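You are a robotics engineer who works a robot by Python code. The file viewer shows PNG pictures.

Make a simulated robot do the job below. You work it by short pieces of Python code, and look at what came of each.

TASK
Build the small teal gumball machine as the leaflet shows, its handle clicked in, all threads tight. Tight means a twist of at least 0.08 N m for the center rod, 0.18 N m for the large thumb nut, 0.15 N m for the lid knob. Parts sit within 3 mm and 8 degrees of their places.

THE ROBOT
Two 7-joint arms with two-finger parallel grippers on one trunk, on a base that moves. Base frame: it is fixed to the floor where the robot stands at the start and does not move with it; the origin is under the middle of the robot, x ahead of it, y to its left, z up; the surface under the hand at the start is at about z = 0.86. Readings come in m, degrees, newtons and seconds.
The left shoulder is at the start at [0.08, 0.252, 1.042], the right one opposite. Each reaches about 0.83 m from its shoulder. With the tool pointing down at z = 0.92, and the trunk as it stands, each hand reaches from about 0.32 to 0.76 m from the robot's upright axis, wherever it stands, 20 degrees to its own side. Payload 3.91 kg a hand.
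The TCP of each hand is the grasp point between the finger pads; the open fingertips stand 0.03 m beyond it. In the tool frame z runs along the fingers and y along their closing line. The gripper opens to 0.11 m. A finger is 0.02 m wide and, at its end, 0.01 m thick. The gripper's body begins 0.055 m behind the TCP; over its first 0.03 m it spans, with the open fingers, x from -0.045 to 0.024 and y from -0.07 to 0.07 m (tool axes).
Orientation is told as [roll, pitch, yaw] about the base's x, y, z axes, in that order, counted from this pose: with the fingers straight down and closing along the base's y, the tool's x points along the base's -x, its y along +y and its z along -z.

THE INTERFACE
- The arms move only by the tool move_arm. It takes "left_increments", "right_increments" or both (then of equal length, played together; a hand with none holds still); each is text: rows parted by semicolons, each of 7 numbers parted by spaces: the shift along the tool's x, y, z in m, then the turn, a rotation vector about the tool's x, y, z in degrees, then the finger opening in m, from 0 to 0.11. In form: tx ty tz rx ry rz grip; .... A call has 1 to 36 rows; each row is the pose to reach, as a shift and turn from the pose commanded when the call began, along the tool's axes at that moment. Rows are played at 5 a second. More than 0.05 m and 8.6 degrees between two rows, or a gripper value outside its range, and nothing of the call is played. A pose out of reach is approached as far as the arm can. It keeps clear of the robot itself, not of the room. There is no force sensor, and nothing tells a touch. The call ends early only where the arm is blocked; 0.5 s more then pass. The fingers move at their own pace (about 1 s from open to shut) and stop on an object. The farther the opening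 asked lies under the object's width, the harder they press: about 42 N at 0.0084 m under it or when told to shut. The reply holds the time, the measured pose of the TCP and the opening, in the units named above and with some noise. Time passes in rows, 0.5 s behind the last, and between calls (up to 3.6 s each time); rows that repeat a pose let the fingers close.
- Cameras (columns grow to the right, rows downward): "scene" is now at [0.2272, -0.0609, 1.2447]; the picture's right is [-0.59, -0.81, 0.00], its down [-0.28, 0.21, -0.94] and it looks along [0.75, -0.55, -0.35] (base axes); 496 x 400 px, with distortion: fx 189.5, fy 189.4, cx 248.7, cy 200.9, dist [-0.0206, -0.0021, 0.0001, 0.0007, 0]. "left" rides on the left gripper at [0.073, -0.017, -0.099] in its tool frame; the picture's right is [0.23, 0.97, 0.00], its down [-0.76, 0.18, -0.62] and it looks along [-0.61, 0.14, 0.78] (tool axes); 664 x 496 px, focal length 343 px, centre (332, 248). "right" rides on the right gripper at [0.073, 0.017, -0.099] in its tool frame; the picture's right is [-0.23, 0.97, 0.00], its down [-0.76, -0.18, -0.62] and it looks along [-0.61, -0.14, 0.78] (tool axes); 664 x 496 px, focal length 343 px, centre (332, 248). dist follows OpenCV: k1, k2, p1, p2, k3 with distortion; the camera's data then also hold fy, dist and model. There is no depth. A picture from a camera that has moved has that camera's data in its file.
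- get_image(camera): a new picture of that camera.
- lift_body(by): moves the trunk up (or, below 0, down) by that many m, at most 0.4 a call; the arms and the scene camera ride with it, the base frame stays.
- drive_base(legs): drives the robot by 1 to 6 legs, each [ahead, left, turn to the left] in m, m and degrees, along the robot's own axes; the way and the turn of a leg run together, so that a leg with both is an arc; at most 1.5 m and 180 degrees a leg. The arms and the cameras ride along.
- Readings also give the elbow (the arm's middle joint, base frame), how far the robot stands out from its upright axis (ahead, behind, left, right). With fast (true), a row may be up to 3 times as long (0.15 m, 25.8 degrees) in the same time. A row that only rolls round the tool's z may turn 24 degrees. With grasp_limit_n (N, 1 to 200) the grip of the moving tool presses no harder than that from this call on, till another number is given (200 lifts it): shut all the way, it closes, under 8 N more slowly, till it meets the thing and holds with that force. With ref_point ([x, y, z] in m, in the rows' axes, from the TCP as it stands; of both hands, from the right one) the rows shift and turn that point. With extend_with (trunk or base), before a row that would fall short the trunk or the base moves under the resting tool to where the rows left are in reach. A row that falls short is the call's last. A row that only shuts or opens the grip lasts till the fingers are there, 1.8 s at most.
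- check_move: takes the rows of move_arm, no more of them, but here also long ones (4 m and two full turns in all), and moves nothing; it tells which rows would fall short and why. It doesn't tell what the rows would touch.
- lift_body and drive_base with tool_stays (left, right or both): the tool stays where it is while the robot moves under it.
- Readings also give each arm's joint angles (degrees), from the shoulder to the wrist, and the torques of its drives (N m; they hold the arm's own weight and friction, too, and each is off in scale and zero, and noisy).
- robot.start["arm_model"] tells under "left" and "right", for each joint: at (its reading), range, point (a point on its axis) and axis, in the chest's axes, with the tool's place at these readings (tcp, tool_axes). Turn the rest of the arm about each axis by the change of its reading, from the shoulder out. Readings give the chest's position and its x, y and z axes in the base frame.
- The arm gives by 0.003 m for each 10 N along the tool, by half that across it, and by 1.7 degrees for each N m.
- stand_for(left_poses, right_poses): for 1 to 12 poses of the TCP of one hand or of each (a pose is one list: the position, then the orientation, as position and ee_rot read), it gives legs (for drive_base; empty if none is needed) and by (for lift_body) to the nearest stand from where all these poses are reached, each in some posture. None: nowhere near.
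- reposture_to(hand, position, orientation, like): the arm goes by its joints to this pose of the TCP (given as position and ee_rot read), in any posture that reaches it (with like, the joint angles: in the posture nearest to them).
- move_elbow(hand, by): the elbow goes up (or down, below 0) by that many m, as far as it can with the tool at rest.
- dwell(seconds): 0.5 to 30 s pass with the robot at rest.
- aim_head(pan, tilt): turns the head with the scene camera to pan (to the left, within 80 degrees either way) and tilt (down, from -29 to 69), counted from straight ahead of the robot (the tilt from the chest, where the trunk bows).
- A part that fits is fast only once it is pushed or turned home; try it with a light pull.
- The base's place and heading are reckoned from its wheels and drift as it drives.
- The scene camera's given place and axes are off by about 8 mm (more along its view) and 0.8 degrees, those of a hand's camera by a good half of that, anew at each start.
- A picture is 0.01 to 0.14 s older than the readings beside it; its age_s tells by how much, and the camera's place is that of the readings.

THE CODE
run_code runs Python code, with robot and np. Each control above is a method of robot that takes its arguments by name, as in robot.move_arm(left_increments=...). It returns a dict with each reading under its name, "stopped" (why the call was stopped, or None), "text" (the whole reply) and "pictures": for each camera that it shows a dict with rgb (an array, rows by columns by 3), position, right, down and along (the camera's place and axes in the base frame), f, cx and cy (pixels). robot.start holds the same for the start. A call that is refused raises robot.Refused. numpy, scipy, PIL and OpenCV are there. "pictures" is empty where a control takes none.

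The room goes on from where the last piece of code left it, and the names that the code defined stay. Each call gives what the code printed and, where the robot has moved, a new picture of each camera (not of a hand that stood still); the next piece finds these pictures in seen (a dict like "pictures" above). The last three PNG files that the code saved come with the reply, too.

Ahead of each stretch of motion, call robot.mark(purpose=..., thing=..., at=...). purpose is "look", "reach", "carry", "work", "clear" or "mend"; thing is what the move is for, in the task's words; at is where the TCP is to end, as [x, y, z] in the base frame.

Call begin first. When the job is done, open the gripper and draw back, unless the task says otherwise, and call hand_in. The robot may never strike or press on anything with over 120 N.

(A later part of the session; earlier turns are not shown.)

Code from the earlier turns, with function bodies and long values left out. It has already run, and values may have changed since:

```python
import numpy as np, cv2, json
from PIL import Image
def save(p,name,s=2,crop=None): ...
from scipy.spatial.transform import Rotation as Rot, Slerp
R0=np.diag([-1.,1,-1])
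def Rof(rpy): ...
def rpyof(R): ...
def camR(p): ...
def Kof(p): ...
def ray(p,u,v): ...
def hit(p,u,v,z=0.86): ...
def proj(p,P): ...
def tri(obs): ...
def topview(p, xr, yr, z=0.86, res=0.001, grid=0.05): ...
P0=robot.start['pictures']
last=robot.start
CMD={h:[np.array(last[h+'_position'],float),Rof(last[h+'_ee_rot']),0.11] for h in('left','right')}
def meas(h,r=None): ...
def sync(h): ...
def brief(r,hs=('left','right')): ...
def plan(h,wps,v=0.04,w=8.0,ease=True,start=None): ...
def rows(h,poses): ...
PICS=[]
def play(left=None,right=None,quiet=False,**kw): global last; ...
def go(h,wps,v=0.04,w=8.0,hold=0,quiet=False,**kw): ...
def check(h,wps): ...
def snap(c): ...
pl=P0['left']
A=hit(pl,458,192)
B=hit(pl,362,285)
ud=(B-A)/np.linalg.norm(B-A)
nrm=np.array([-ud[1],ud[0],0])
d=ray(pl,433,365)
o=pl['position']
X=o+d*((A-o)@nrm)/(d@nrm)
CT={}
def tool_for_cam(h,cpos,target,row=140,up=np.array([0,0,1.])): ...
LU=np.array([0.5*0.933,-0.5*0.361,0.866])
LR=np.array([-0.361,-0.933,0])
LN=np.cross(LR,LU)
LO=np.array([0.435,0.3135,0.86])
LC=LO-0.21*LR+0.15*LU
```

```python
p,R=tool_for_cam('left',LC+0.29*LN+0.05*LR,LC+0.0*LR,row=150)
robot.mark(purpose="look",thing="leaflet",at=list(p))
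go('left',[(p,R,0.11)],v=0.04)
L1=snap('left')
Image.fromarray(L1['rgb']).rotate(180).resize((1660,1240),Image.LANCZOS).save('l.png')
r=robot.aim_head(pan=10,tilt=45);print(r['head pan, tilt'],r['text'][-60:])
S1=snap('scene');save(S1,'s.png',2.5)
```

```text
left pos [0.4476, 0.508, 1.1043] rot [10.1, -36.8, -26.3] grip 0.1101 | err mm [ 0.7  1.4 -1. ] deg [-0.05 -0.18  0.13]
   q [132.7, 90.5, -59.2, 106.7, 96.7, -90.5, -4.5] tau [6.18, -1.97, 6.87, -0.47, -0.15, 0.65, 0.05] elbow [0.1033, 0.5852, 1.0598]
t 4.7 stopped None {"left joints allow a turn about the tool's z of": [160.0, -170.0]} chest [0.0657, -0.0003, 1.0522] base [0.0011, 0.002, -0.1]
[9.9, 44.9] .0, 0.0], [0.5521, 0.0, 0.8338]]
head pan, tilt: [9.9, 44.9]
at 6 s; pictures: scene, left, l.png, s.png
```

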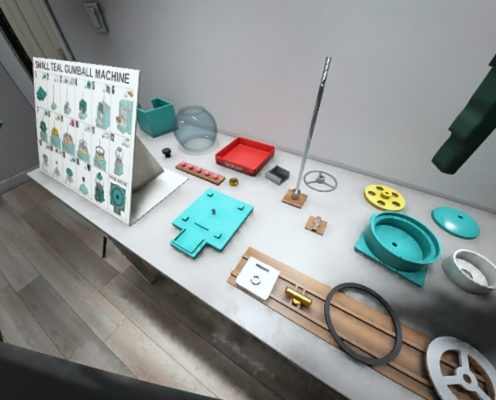

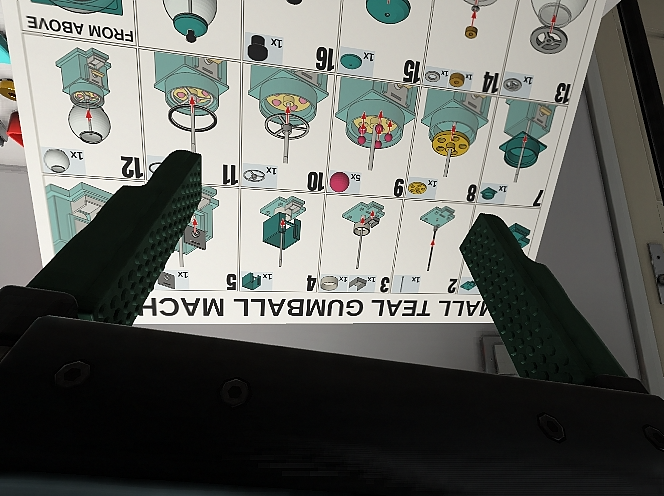

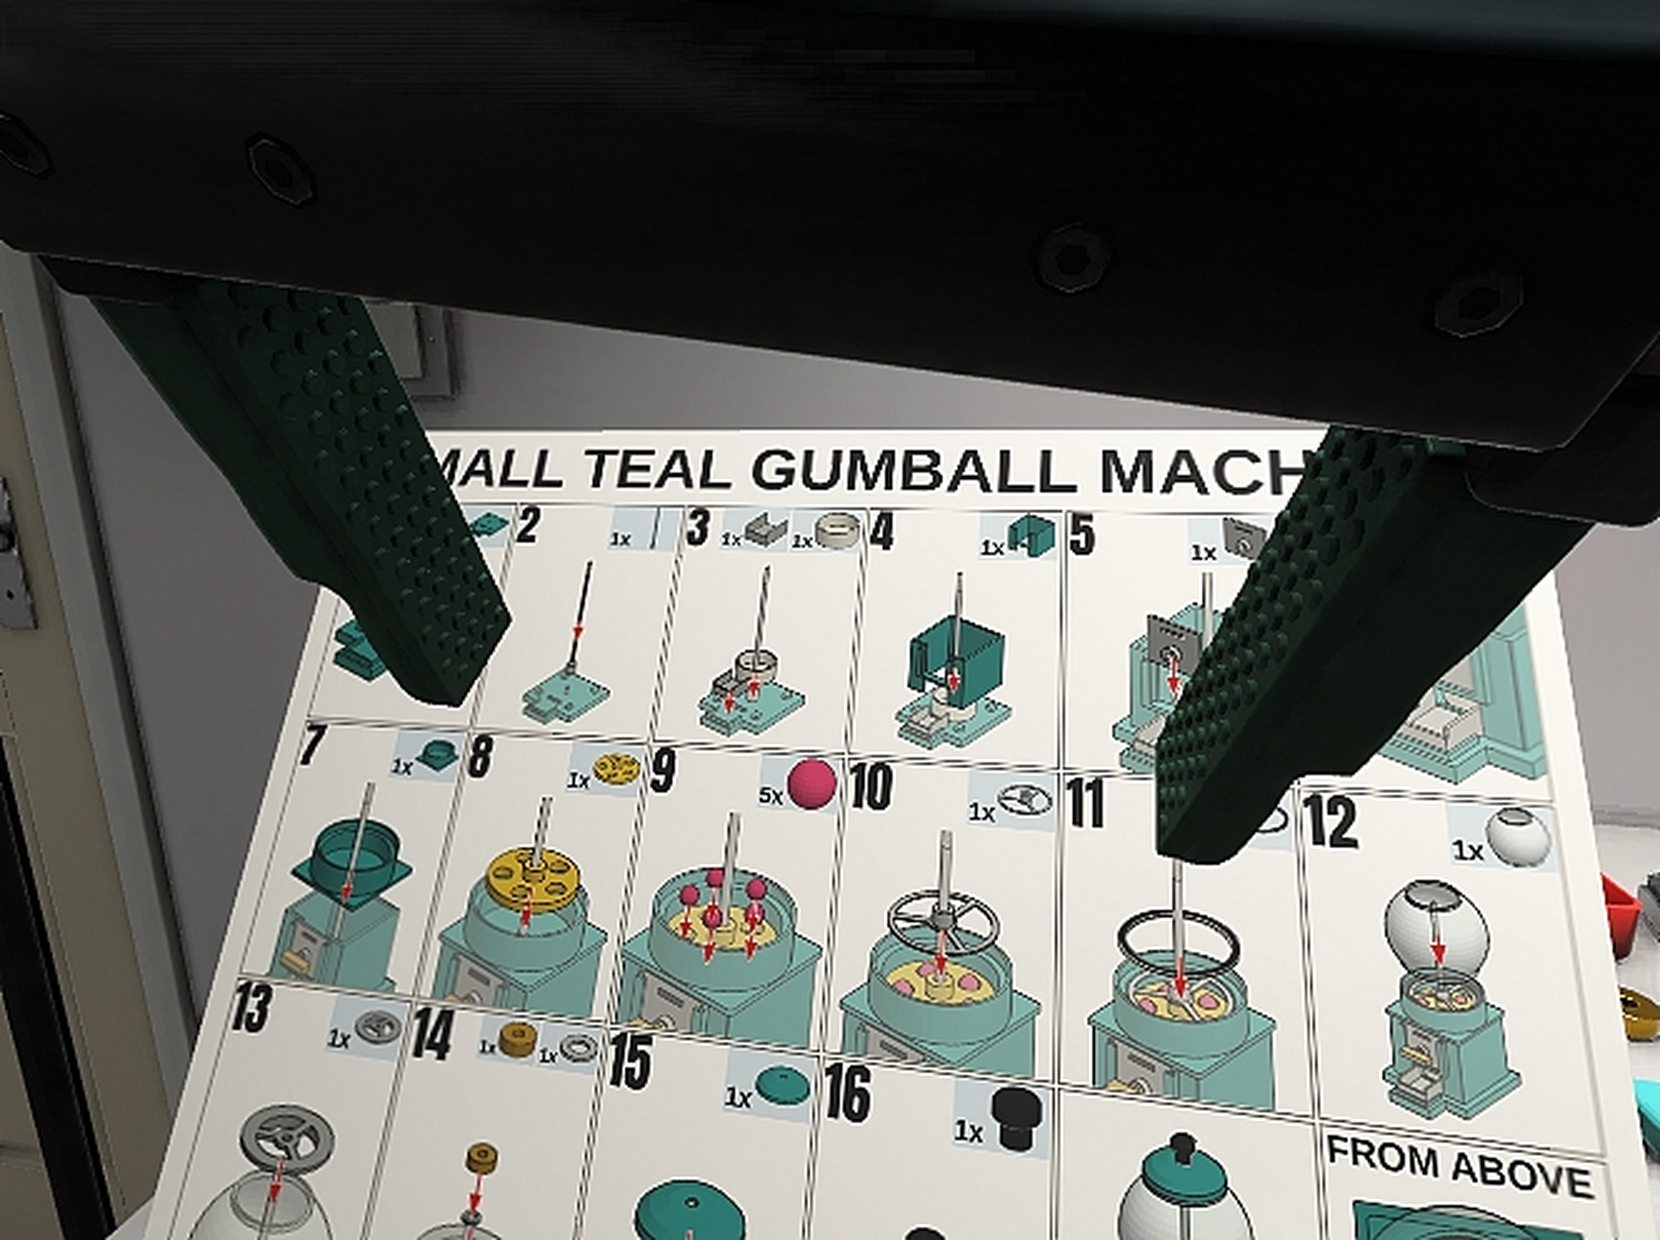

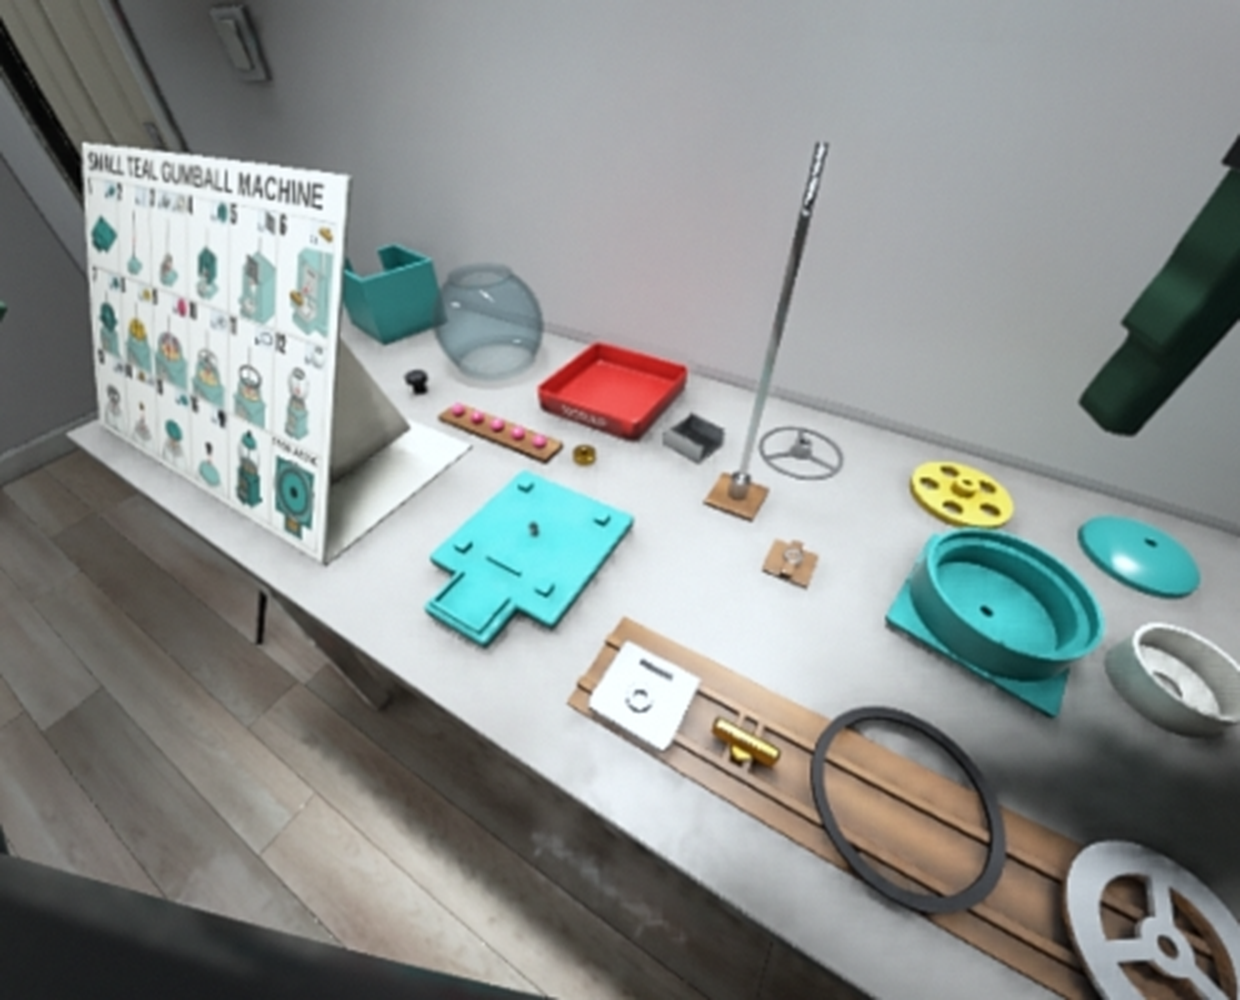

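```python
def avg(c,n=5):
    ps=[snap(c) for _ in range(n)]
    p=dict(ps[-1]);p['rgb']=np.clip(np.mean([q['rgb'].astype(float) for q in ps],0)+0.5,0,255).astype(np.uint8)
    for k in('position','right','down','along'): p[k]=np.mean([q[k] for q in ps],0)
    return p
def planeview(p,O,ex,ey,xr,yr,res):
    xs=np.arange(xr[0],xr[1],res);ys=np.arange(yr[1],yr[0],-res);X,Y=np.meshgrid(xs,ys)
    P=O+X.reshape(-1,1)*ex+Y.reshape(-1,1)*ey
    uv=proj(p,P).astype(np.float32)
    return cv2.remap(p['rgb'],uv[:,0].reshape(X.shape),uv[:,1].reshape(X.shape),cv2.INTER_LANCZOS4)
L1=avg('left',4)
Image.fromarray(planeview(L1,LO,LR,LU,(-0.45,0.02),(-0.01,0.34),0.0003)).save('l.png')
Image.fromarray(planeview(L1,LO,LR,LU,(-0.37,-0.07),(0.08,0.30),0.0002)).save('l2.png')
```

```text
at 6 s; pictures: l.png, l2.png
```

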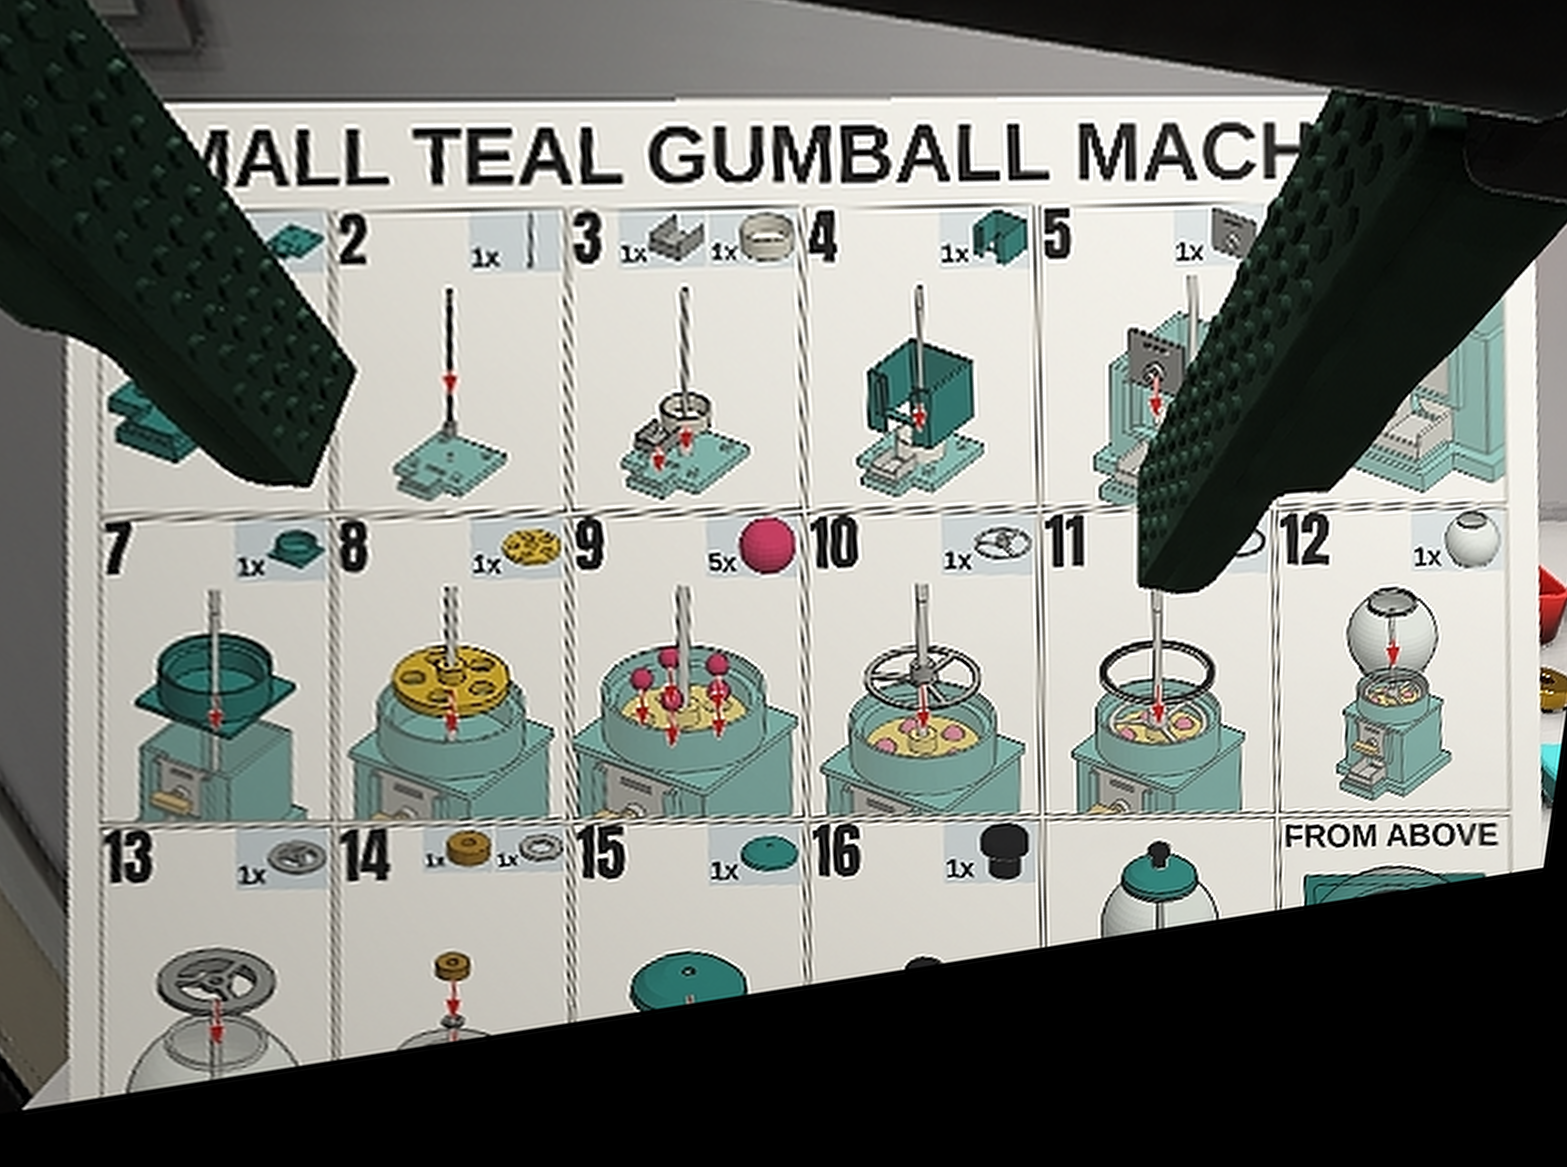

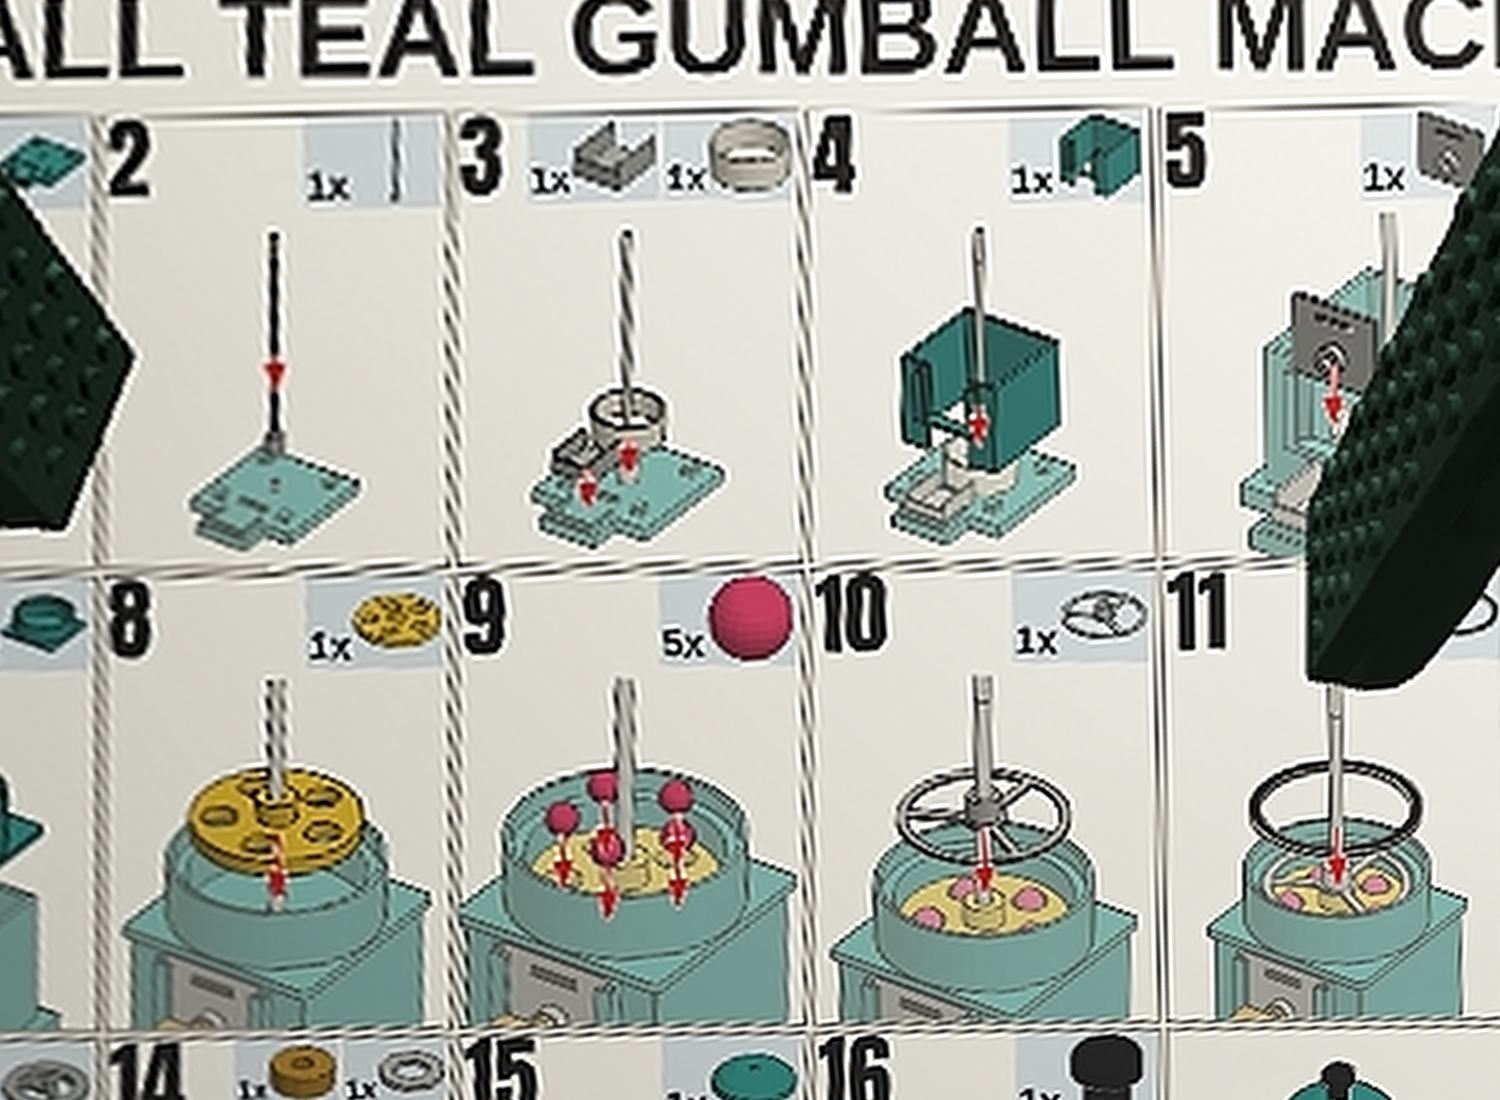

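```python
T=LO-0.125*LR+0.225*LU
p,R=tool_for_cam('left',T+0.195*LN-0.03*LU+0.01*LR,T,row=125)
tips=[p+R@np.array([0,s*0.065,0.03]) for s in(-1,1)]
print(p,rpyof(R),[(t-LO)@LN for t in tips])
check('left',[(p,R)])
robot.mark(purpose="look",thing="leaflet",at=list(p))
go('left',[(p,R,0.11)],v=0.04)
L2=avg('left',3)
Image.fromarray(planeview(L2,LO,LR,LU,(-0.29,0.01),(0.12,0.32),0.0002)).save('l.png')
```

```text
[0.52780973 0.40905631 1.12254918] [ 15.15936966 -48.0861595  -38.01208196] [np.float64(0.056344490404533265), np.float64(0.05715567835549096)]
every row is in reach
left pos [0.5277, 0.4094, 1.1224] rot [15.0, -48.0, -37.9] grip 0.1101 | err mm [-0.1  0.3 -0.1] deg [-0.03  0.13 -0.01]
   q [133.1, 79.2, -63.8, 108.8, 92.3, -74.7, 1.1] tau [9.18, -1.53, 7.75, -0.55, -0.07, 0.78, -0.01] elbow [0.1645, 0.5751, 1.0749]
t 7.7 stopped None {"left joints allow a turn about the tool's z of": [170.0, -170.0]} chest [0.063, -0.0002, 1.0546] base [0.0011, 0.002, -0.1]
at 8 s; pictures: scene, left, l.png
```

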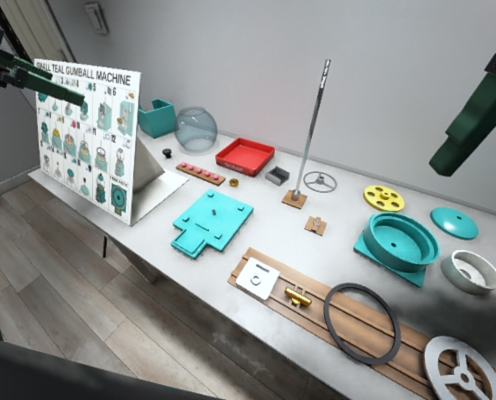

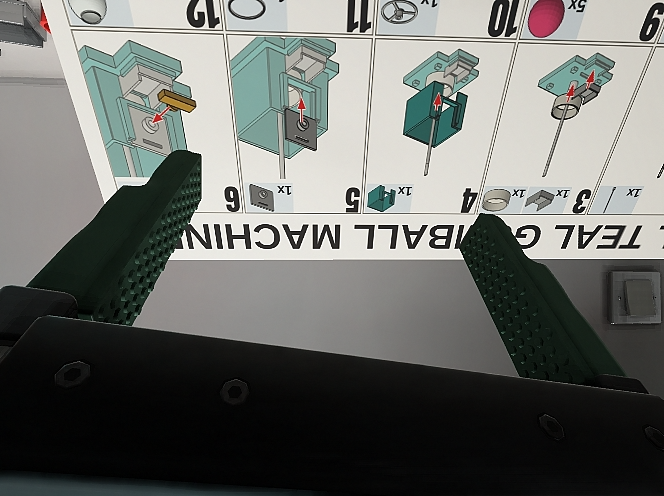

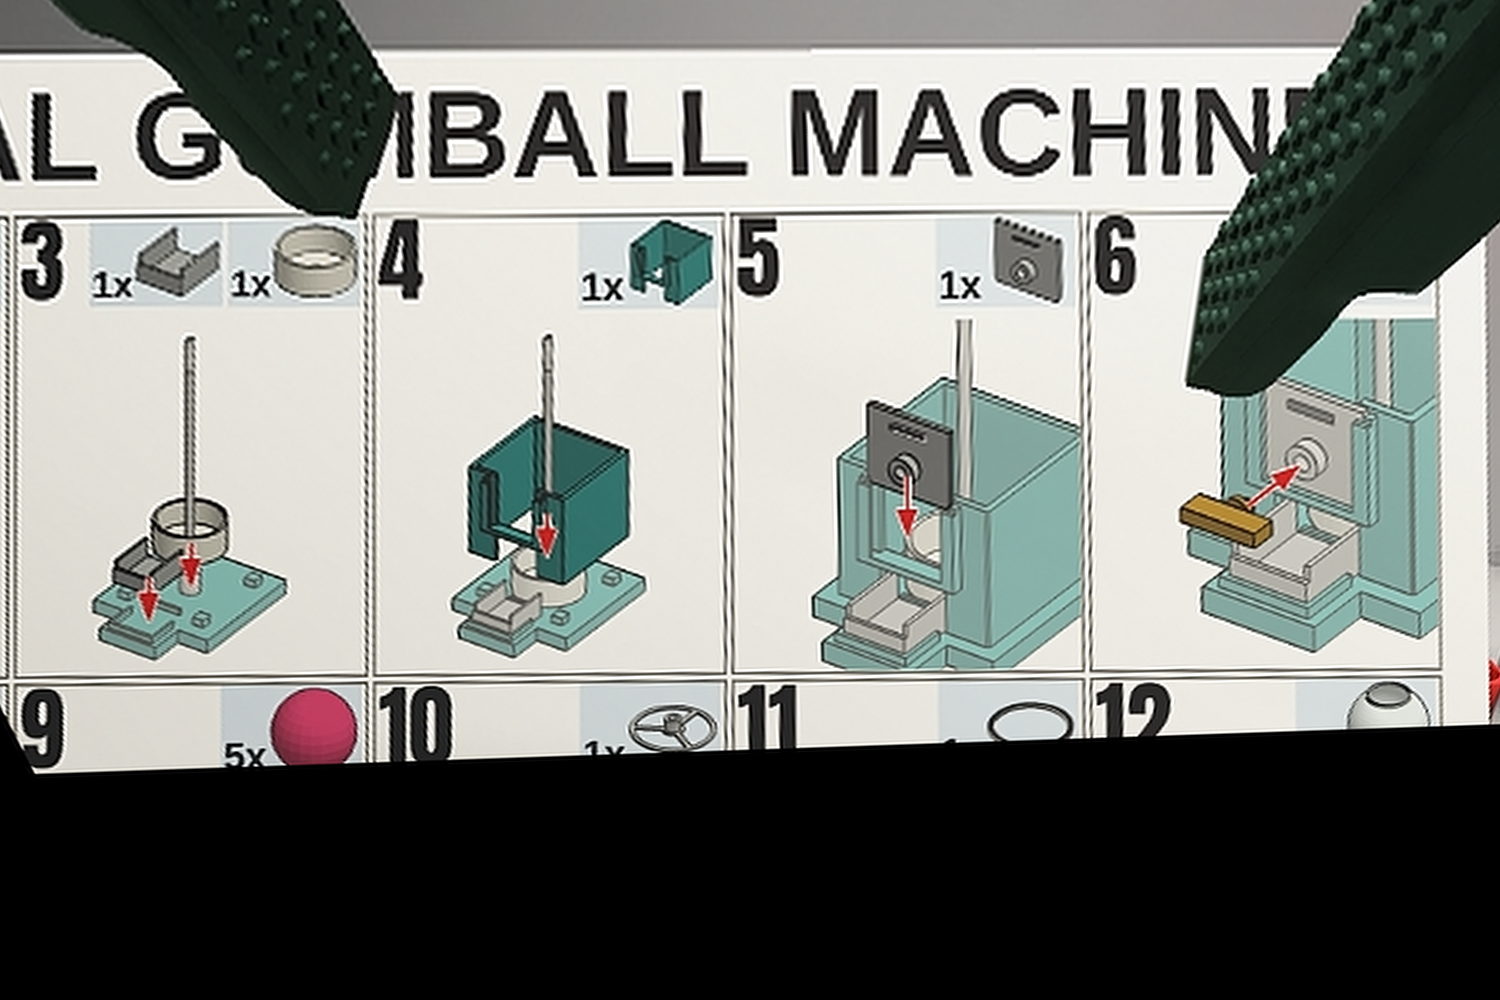

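```python
Image.fromarray(planeview(L2,LO,LR,LU,(-0.29,-0.14),(0.18,0.28),0.0001)).save('l1.png')
Image.fromarray(planeview(L2,LO,LR,LU,(-0.15,0.0),(0.18,0.28),0.0001)).save('l2.png')
T=LO-0.14*LR+0.06*LU
p,R=tool_for_cam('left',T+0.225*LN+0.03*LU+0.02*LR,T,row=125)
tips=[p+R@np.array([0,s*0.065,0.03]) for s in(-1,1)]
print(p,rpyof(R),[(t-LO)@LN for t in tips])
check('left',[(p,R)])
robot.mark(purpose="look",thing="leaflet",at=list(p))
go('left',[(p,R,0.11)],v=0.04)
L3=avg('left',3)
Image.fromarray(planeview(L3,LO,LR,LU,(-0.37,0.01),(-0.02,0.2),0.00023)).save('l.png')
```

```text
[0.45252414 0.45029133 1.01228925] [  8.66340631 -32.65260648 -30.53110407] [np.float64(0.07843184736376693), np.float64(0.07756942567260663)]
every row is in reach
left pos [0.4511, 0.4503, 1.0131] rot [8.7, -32.9, -30.5] grip 0.1101 | err mm [-1.4  0.   0.8] deg [-0.1  -0.23  0.05]
   q [124.2, 93.9, -66.7, 119.8, 94.9, -77.8, -0.3] tau [5.83, -0.04, 7.51, -1.15, -0.16, 0.55, 0.08] elbow [0.0836, 0.5852, 1.0551]
t 9.3 stopped None {"left joints allow a turn about the tool's z of": [170.0, -170.0]} chest [0.063, -0.0002, 1.0546] base [0.0011, 0.002, -0.1]
at 9 s; pictures: scene, left, l1.png, l2.png, l.png
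```

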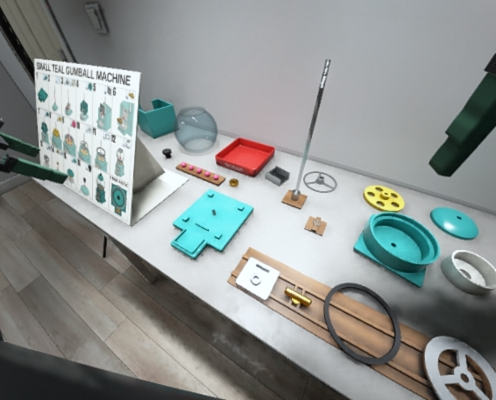

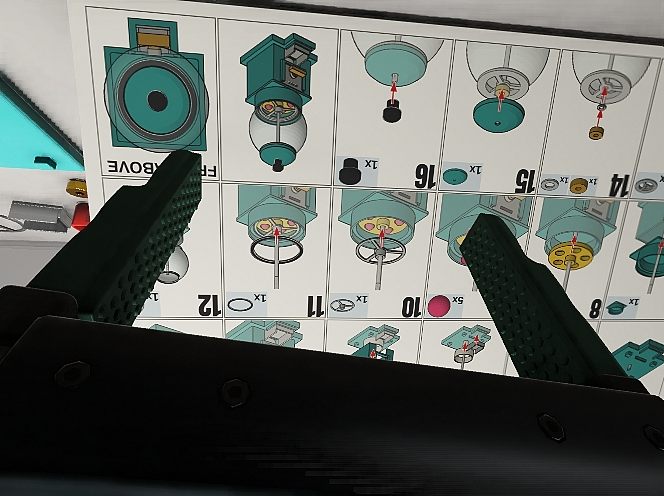

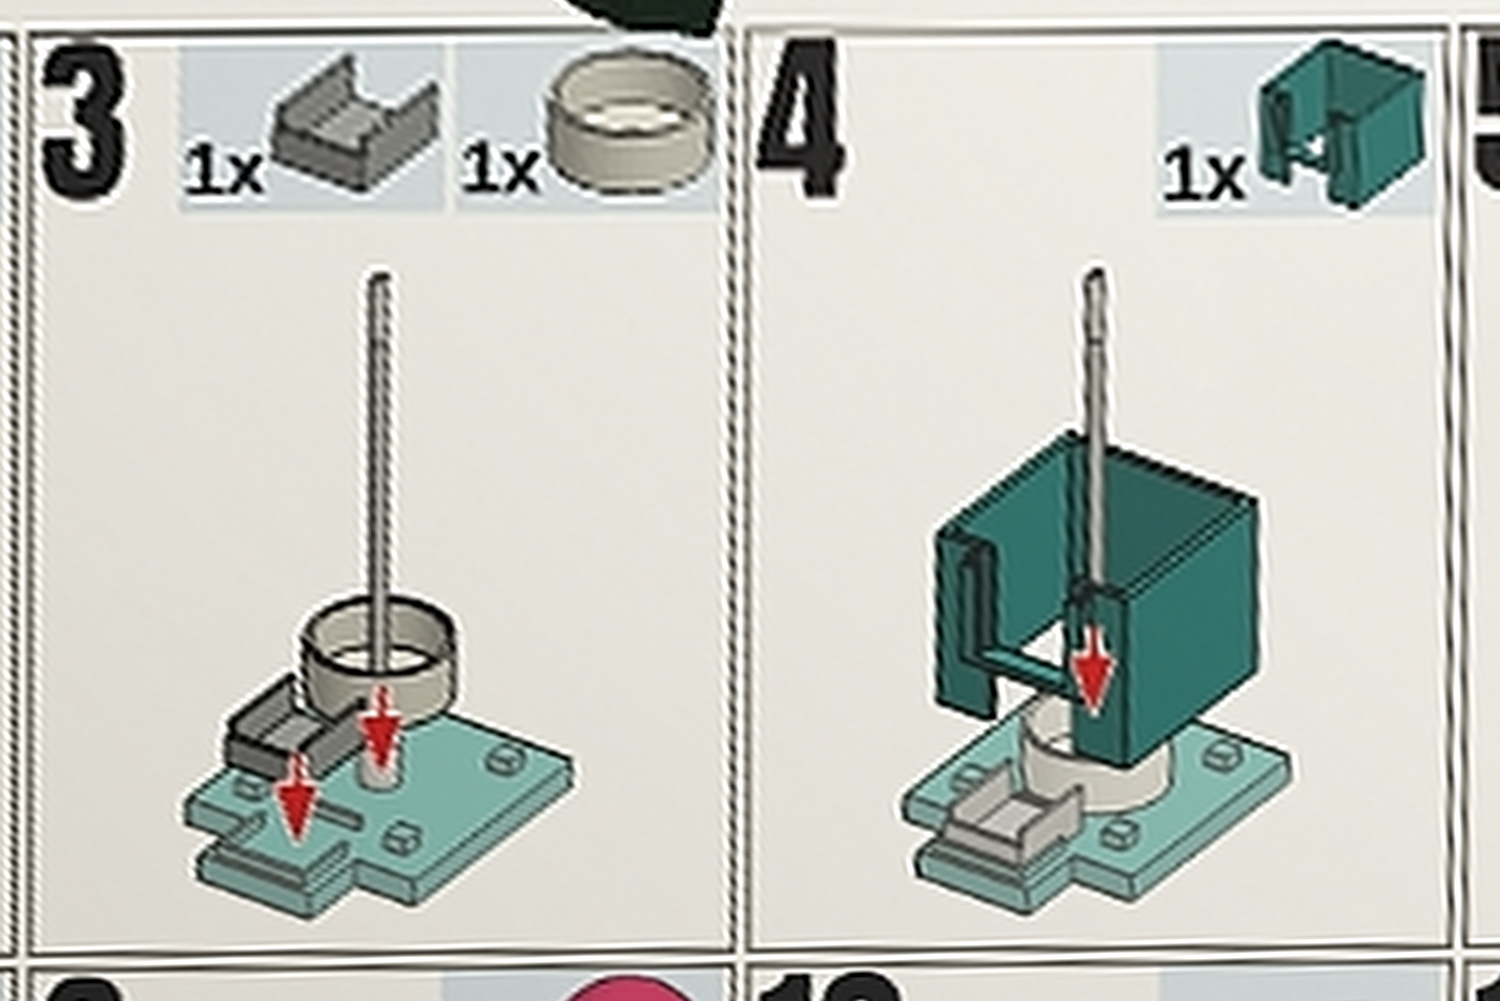

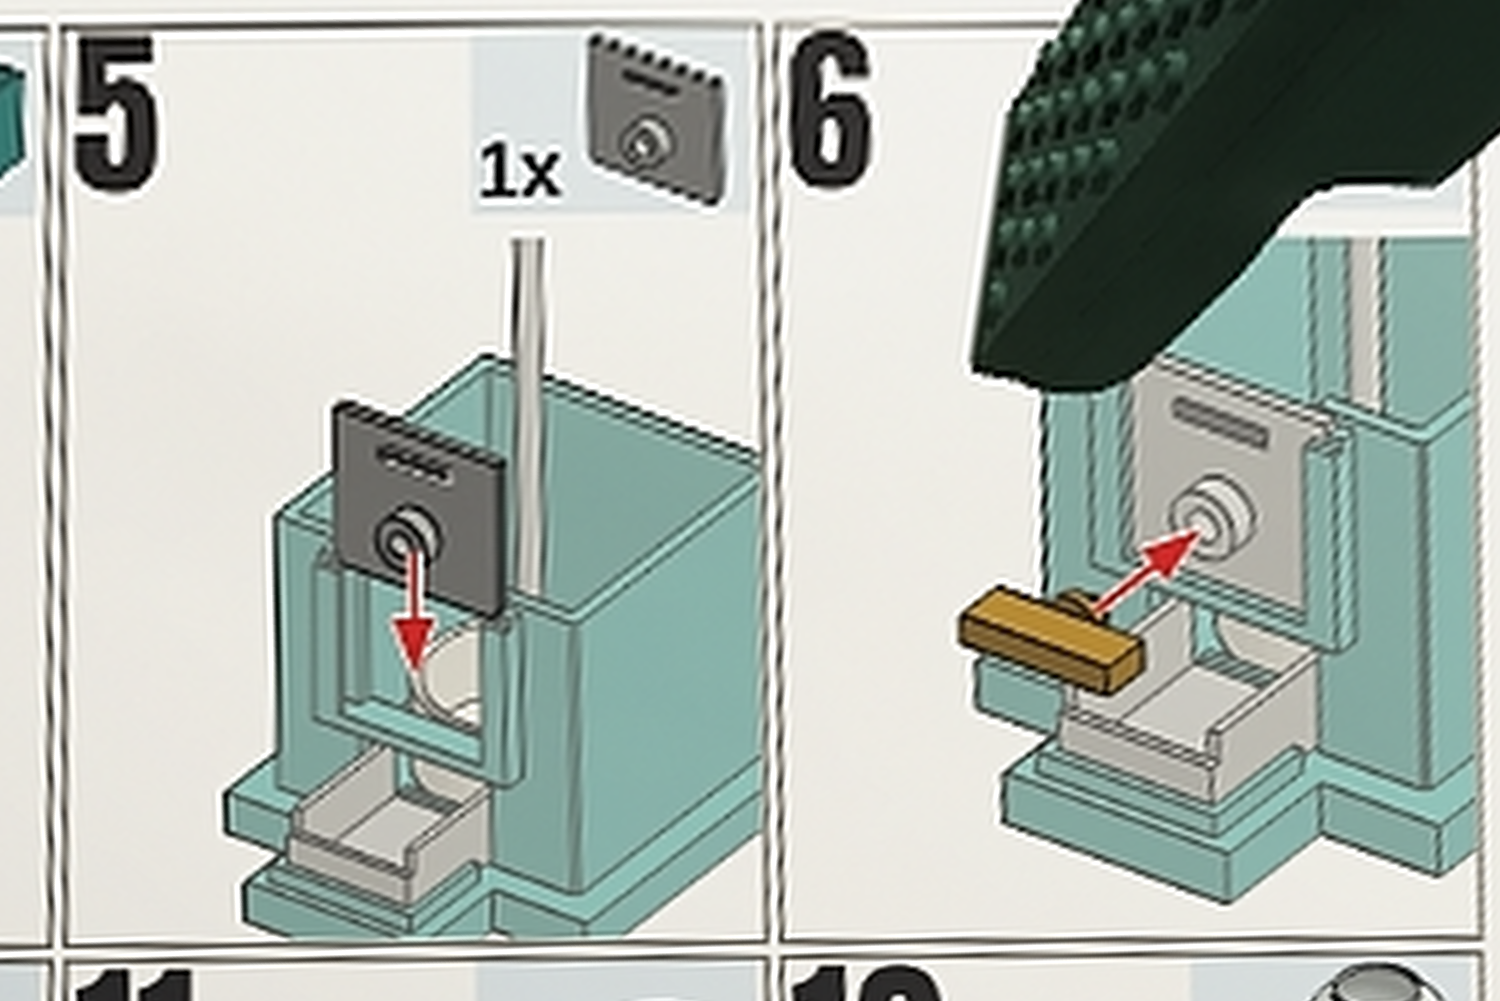

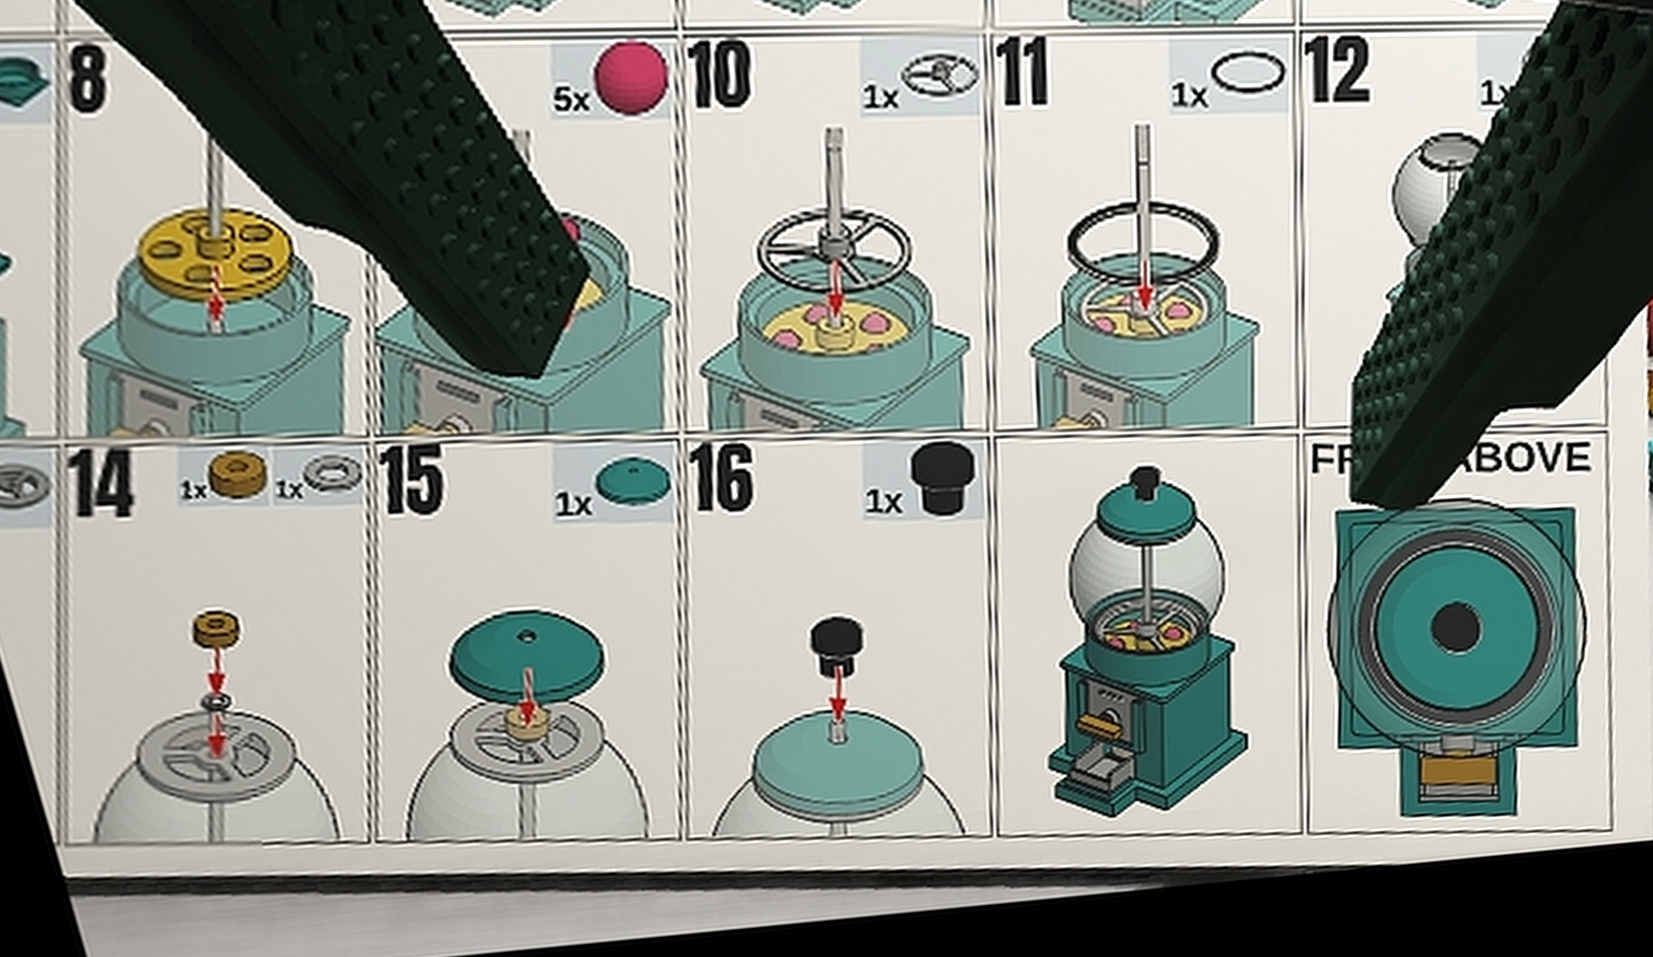

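```python
Image.fromarray(planeview(L3,LO,LR,LU,(-0.15,0.01),(0.0,0.11),0.0001)).save('l.png')
Image.fromarray(planeview(L3,LO,LR,LU,(-0.29,-0.13),(0.10,0.2),0.0001)).save('l1.png')
S2=avg('scene',8);save(S2,'s.png',5,crop=(130,80,400,330))
```

```text
at 9 s; pictures: l.png, l1.png, s.png
```

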